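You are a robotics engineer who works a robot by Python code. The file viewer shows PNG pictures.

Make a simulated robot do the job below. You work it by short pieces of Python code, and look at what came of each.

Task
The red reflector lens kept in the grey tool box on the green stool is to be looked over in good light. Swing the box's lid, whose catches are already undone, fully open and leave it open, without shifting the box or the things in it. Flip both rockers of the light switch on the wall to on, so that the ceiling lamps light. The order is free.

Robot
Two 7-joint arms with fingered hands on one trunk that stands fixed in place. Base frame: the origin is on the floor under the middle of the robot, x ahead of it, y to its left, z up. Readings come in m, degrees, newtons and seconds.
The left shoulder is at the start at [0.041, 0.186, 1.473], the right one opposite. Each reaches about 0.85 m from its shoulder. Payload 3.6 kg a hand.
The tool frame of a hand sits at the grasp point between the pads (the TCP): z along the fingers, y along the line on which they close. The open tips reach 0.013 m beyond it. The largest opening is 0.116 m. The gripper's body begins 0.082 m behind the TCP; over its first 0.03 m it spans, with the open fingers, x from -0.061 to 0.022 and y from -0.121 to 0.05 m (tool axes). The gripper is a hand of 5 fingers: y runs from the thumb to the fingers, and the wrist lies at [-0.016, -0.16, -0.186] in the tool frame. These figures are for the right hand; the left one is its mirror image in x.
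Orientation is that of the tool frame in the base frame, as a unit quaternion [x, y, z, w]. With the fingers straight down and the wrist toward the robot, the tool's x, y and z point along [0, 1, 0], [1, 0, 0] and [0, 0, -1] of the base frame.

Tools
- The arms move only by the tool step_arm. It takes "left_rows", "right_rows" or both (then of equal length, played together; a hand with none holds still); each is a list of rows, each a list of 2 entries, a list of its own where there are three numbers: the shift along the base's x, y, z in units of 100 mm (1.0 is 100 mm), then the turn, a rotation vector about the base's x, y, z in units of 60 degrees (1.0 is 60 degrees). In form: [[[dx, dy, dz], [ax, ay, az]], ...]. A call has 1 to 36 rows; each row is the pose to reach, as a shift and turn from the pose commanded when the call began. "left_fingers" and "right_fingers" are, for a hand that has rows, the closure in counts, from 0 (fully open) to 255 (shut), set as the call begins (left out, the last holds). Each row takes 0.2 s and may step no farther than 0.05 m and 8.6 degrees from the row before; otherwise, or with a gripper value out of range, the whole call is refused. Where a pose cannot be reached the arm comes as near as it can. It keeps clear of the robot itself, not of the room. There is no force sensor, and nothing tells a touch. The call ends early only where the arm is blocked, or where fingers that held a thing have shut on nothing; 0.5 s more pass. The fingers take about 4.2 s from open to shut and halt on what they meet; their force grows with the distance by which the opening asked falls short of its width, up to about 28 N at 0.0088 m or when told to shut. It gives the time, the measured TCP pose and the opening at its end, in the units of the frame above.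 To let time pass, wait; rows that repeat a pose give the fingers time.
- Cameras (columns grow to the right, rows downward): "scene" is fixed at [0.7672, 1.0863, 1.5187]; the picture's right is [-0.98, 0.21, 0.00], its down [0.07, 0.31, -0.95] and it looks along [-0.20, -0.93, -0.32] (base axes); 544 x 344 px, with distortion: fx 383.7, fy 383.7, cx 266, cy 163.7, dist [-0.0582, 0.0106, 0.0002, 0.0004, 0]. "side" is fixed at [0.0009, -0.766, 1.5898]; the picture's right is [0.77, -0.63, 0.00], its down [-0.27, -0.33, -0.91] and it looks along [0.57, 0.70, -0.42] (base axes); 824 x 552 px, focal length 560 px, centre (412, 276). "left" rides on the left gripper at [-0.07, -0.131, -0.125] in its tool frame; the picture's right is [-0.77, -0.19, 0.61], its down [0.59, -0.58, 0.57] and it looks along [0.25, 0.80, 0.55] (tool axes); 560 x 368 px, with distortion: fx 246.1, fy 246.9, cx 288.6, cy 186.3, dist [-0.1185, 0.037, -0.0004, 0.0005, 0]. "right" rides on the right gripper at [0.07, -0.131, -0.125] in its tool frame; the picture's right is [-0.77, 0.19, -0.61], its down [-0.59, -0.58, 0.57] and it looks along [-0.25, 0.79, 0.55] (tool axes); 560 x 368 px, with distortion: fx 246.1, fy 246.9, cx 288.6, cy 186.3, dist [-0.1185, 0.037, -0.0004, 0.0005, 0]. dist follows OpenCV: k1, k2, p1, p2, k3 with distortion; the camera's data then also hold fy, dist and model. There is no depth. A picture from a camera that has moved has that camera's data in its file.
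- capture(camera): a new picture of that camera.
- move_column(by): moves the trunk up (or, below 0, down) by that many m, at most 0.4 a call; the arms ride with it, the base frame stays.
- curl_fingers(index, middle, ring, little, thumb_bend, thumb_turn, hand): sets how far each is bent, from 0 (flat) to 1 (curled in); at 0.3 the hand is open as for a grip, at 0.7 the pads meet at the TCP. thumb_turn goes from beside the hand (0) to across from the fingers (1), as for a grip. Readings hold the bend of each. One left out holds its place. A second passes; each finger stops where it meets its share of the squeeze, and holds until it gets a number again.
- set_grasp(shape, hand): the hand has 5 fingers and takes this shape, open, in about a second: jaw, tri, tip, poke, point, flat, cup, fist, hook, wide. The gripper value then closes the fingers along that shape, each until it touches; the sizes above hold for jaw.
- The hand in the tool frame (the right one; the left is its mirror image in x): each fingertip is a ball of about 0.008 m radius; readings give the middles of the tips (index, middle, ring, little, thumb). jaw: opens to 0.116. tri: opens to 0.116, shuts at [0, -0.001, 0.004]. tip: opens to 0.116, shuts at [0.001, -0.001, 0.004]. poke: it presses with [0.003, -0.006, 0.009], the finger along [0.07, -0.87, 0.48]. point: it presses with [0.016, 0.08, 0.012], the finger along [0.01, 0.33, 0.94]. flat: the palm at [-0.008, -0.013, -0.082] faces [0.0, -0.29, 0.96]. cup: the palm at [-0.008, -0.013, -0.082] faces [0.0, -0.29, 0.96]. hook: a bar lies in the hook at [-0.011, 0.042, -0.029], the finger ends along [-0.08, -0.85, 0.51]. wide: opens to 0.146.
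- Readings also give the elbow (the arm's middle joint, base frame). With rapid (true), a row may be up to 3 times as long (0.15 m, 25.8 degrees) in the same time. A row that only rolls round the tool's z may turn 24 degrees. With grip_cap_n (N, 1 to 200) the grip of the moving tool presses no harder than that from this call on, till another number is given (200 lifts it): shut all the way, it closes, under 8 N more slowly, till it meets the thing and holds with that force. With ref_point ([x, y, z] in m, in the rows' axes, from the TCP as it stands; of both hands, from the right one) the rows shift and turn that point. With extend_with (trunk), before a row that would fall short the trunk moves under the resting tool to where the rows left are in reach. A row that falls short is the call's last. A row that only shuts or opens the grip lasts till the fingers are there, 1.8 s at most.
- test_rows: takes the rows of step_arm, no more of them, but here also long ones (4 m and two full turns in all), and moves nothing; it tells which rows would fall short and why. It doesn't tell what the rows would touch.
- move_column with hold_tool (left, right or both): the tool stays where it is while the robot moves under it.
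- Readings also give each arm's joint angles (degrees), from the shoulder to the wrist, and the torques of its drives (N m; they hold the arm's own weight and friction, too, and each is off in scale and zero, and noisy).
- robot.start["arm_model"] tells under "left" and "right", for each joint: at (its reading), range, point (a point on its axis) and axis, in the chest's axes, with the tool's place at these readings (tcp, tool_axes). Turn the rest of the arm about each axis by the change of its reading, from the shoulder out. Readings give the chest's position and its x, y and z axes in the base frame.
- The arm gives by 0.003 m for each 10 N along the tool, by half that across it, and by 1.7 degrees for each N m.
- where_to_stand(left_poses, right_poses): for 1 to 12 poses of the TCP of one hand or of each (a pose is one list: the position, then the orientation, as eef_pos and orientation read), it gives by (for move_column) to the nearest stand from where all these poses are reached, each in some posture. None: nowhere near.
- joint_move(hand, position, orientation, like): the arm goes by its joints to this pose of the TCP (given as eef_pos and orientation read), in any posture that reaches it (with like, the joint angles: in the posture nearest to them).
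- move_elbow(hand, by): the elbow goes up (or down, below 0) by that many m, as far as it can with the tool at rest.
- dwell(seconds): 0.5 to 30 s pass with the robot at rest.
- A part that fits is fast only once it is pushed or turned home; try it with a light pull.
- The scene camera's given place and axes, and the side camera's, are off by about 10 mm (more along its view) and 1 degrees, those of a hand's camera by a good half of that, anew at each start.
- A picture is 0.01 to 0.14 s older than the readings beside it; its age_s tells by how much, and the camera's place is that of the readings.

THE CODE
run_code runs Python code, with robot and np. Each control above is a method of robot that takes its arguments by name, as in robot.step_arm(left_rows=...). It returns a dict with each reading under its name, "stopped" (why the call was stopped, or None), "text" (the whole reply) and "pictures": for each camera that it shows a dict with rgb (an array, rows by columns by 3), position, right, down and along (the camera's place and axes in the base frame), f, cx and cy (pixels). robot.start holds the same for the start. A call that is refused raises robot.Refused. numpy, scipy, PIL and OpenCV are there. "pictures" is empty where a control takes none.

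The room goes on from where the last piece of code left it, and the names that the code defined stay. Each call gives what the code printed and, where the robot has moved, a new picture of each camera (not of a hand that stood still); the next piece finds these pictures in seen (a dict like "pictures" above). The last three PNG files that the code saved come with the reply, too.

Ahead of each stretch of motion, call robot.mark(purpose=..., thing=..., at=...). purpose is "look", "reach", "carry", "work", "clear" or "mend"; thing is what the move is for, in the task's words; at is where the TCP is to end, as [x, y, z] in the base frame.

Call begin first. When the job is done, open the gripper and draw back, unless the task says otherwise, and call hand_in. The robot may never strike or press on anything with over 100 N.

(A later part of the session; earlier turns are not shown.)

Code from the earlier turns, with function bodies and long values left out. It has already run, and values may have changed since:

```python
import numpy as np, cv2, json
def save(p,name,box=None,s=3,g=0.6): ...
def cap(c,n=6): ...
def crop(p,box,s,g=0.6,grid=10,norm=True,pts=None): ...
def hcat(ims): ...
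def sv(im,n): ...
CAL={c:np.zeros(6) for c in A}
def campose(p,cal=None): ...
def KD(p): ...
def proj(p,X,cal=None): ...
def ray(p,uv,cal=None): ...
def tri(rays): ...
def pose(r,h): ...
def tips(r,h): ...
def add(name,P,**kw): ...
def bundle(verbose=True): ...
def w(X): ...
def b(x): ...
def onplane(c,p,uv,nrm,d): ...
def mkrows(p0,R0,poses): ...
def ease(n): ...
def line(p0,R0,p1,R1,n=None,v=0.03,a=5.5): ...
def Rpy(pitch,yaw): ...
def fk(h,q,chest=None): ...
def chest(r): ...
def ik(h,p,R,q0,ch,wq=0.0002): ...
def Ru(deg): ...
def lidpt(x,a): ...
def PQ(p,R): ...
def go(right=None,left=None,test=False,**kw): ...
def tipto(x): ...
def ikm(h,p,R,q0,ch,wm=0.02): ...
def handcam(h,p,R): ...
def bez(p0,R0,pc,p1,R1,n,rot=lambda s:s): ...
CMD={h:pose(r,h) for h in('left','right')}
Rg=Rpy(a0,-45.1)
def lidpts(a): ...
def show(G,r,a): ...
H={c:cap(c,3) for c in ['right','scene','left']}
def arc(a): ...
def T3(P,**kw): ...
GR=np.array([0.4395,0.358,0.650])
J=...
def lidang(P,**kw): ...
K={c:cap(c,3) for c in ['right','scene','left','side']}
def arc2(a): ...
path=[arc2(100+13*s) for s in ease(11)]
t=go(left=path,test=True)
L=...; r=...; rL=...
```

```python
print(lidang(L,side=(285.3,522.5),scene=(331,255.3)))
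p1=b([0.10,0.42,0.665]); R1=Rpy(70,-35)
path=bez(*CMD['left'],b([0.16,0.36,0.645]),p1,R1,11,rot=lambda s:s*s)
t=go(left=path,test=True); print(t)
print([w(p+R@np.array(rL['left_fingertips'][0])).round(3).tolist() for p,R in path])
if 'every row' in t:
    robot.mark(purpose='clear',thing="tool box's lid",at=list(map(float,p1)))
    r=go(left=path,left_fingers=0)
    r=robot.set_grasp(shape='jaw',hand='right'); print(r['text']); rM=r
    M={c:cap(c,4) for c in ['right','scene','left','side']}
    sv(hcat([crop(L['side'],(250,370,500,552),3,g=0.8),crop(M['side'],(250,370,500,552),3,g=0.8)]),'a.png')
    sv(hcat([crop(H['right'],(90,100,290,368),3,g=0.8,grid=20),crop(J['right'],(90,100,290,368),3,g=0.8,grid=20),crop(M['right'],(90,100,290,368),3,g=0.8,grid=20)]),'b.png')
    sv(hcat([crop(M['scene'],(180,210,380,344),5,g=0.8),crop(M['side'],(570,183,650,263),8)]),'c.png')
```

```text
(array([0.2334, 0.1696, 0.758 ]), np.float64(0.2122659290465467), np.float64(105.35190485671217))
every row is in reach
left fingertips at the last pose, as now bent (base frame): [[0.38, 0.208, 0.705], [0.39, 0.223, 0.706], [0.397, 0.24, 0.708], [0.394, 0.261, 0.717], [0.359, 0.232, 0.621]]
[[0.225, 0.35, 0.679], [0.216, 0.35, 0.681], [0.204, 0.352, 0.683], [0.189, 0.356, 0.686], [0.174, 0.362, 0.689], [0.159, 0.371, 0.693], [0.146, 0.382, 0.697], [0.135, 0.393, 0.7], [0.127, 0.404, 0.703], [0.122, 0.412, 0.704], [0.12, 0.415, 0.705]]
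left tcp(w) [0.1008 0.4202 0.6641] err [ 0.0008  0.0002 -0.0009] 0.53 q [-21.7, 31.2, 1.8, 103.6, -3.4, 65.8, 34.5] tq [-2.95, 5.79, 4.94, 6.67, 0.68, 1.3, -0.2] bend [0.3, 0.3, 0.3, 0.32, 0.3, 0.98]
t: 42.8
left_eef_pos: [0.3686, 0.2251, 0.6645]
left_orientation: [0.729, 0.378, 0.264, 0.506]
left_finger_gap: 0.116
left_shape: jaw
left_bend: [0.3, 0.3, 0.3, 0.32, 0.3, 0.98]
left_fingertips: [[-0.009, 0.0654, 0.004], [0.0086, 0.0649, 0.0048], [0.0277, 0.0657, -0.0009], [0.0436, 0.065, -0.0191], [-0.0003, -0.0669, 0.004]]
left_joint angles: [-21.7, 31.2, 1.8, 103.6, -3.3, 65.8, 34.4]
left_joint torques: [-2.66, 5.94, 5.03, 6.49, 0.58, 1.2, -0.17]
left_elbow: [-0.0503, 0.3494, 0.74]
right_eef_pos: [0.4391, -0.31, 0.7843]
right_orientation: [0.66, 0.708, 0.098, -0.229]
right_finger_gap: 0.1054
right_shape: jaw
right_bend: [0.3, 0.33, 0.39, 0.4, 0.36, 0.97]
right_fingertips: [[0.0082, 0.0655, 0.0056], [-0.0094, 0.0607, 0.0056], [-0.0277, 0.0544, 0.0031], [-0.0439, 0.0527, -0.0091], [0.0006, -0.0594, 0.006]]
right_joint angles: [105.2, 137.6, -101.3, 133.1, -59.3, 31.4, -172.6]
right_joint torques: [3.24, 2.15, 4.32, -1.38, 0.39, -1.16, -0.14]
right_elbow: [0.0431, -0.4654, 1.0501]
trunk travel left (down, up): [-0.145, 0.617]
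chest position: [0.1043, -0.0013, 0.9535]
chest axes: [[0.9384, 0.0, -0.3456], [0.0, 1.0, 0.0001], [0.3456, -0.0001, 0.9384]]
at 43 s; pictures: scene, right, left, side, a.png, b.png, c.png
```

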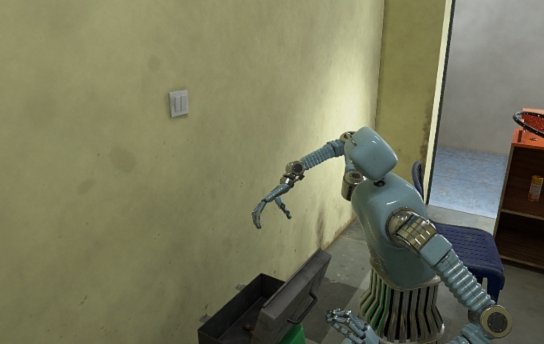

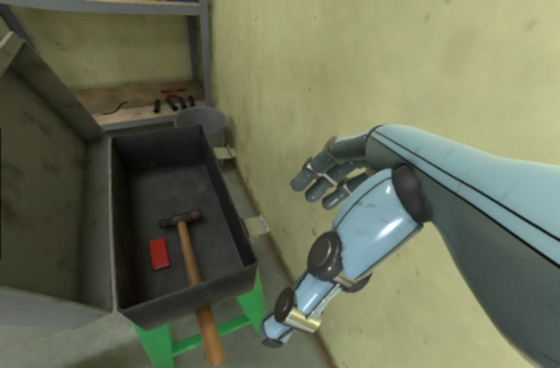

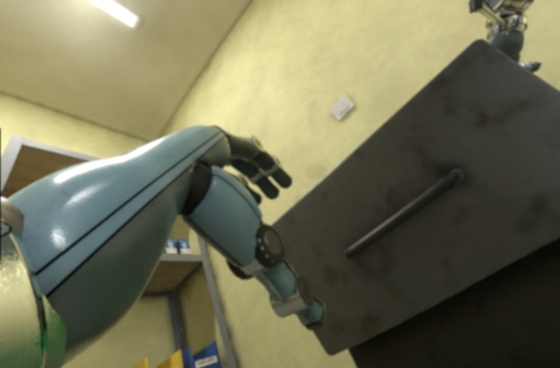

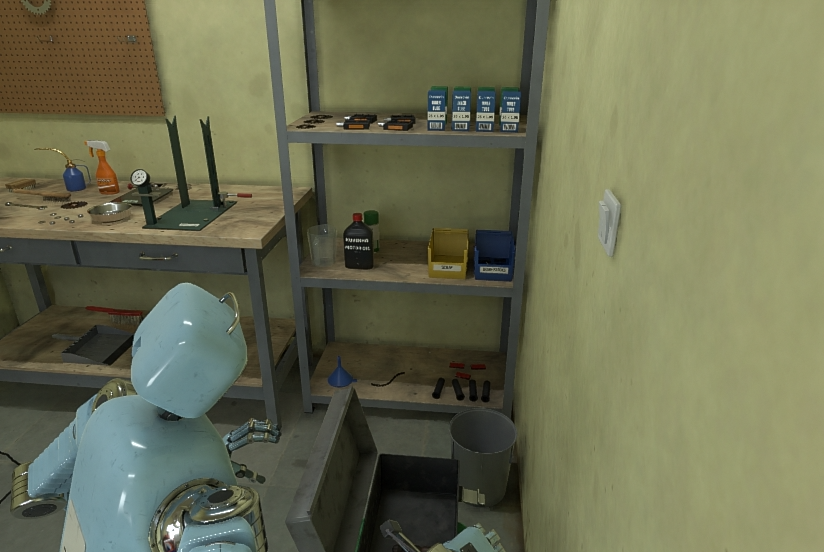

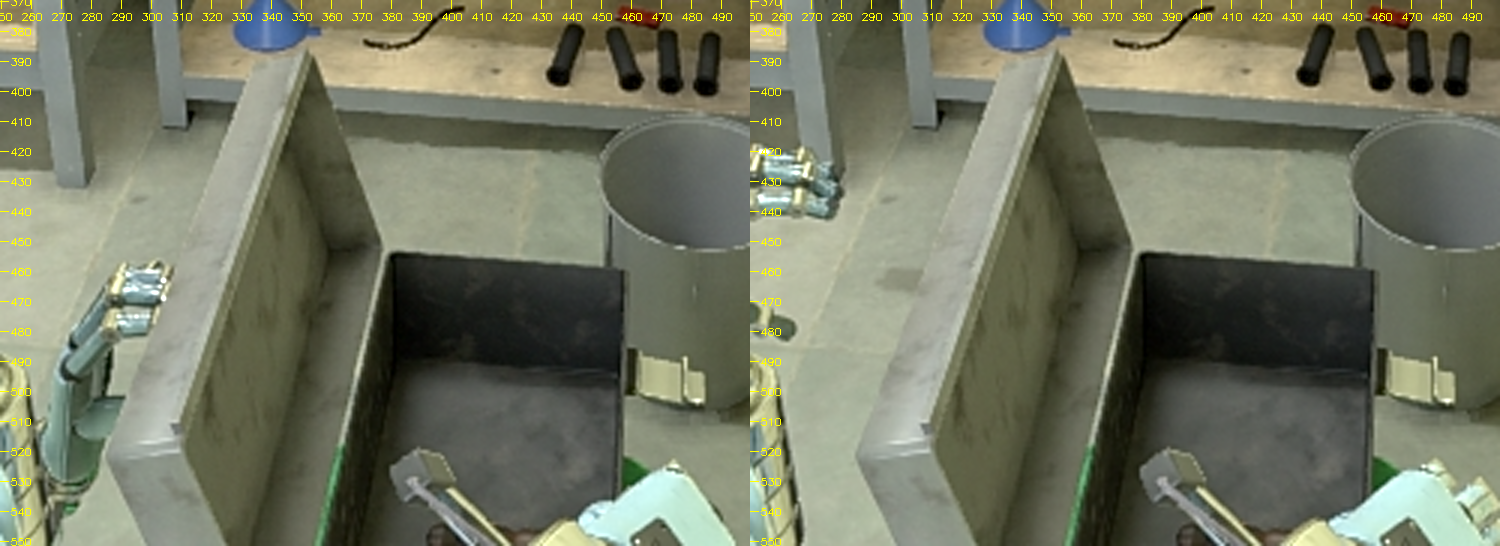

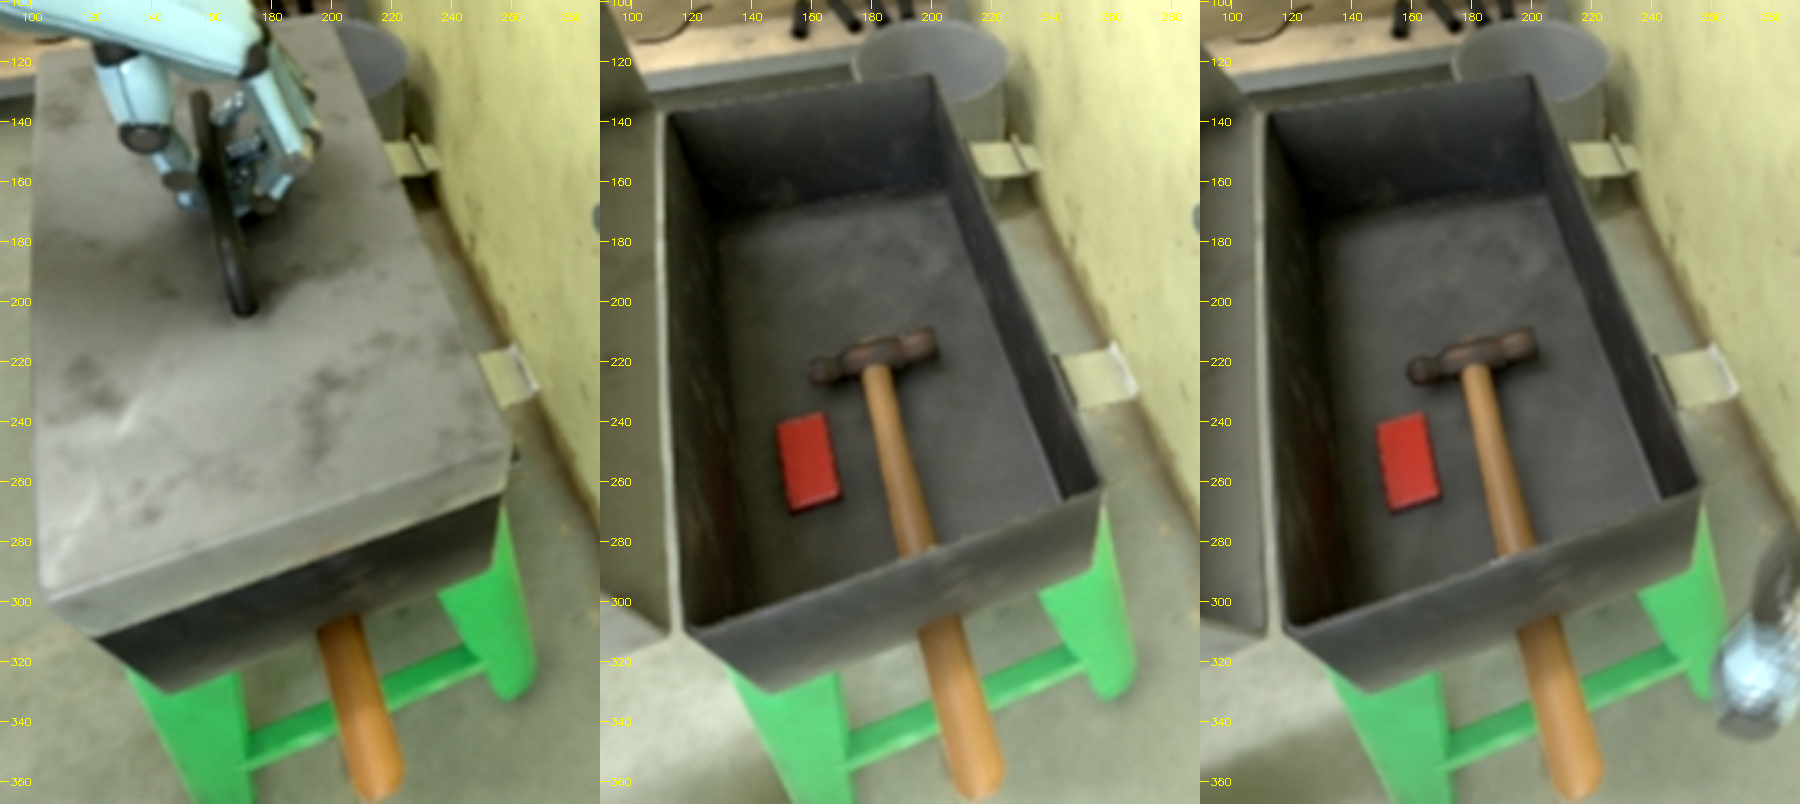

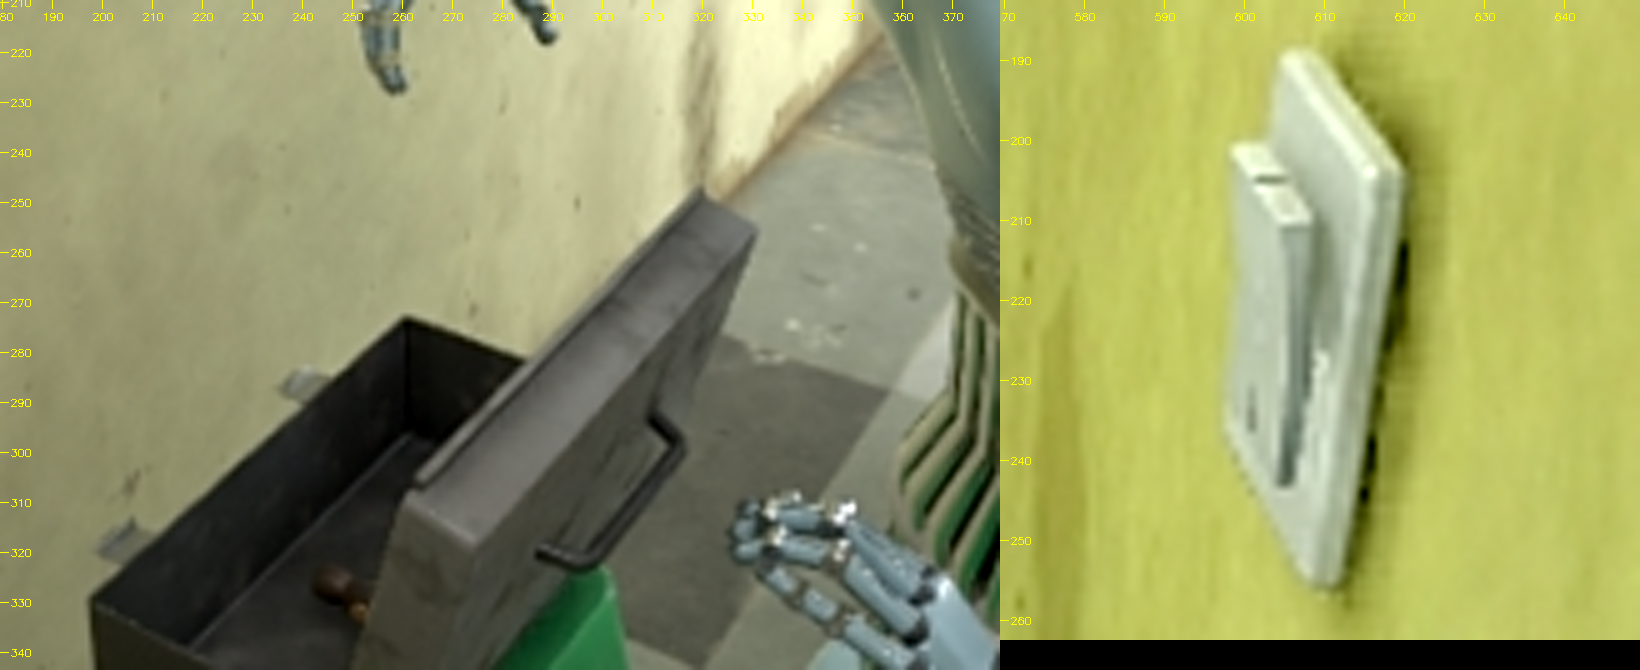

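Request:
hand_in()

```text
Handed in.
```

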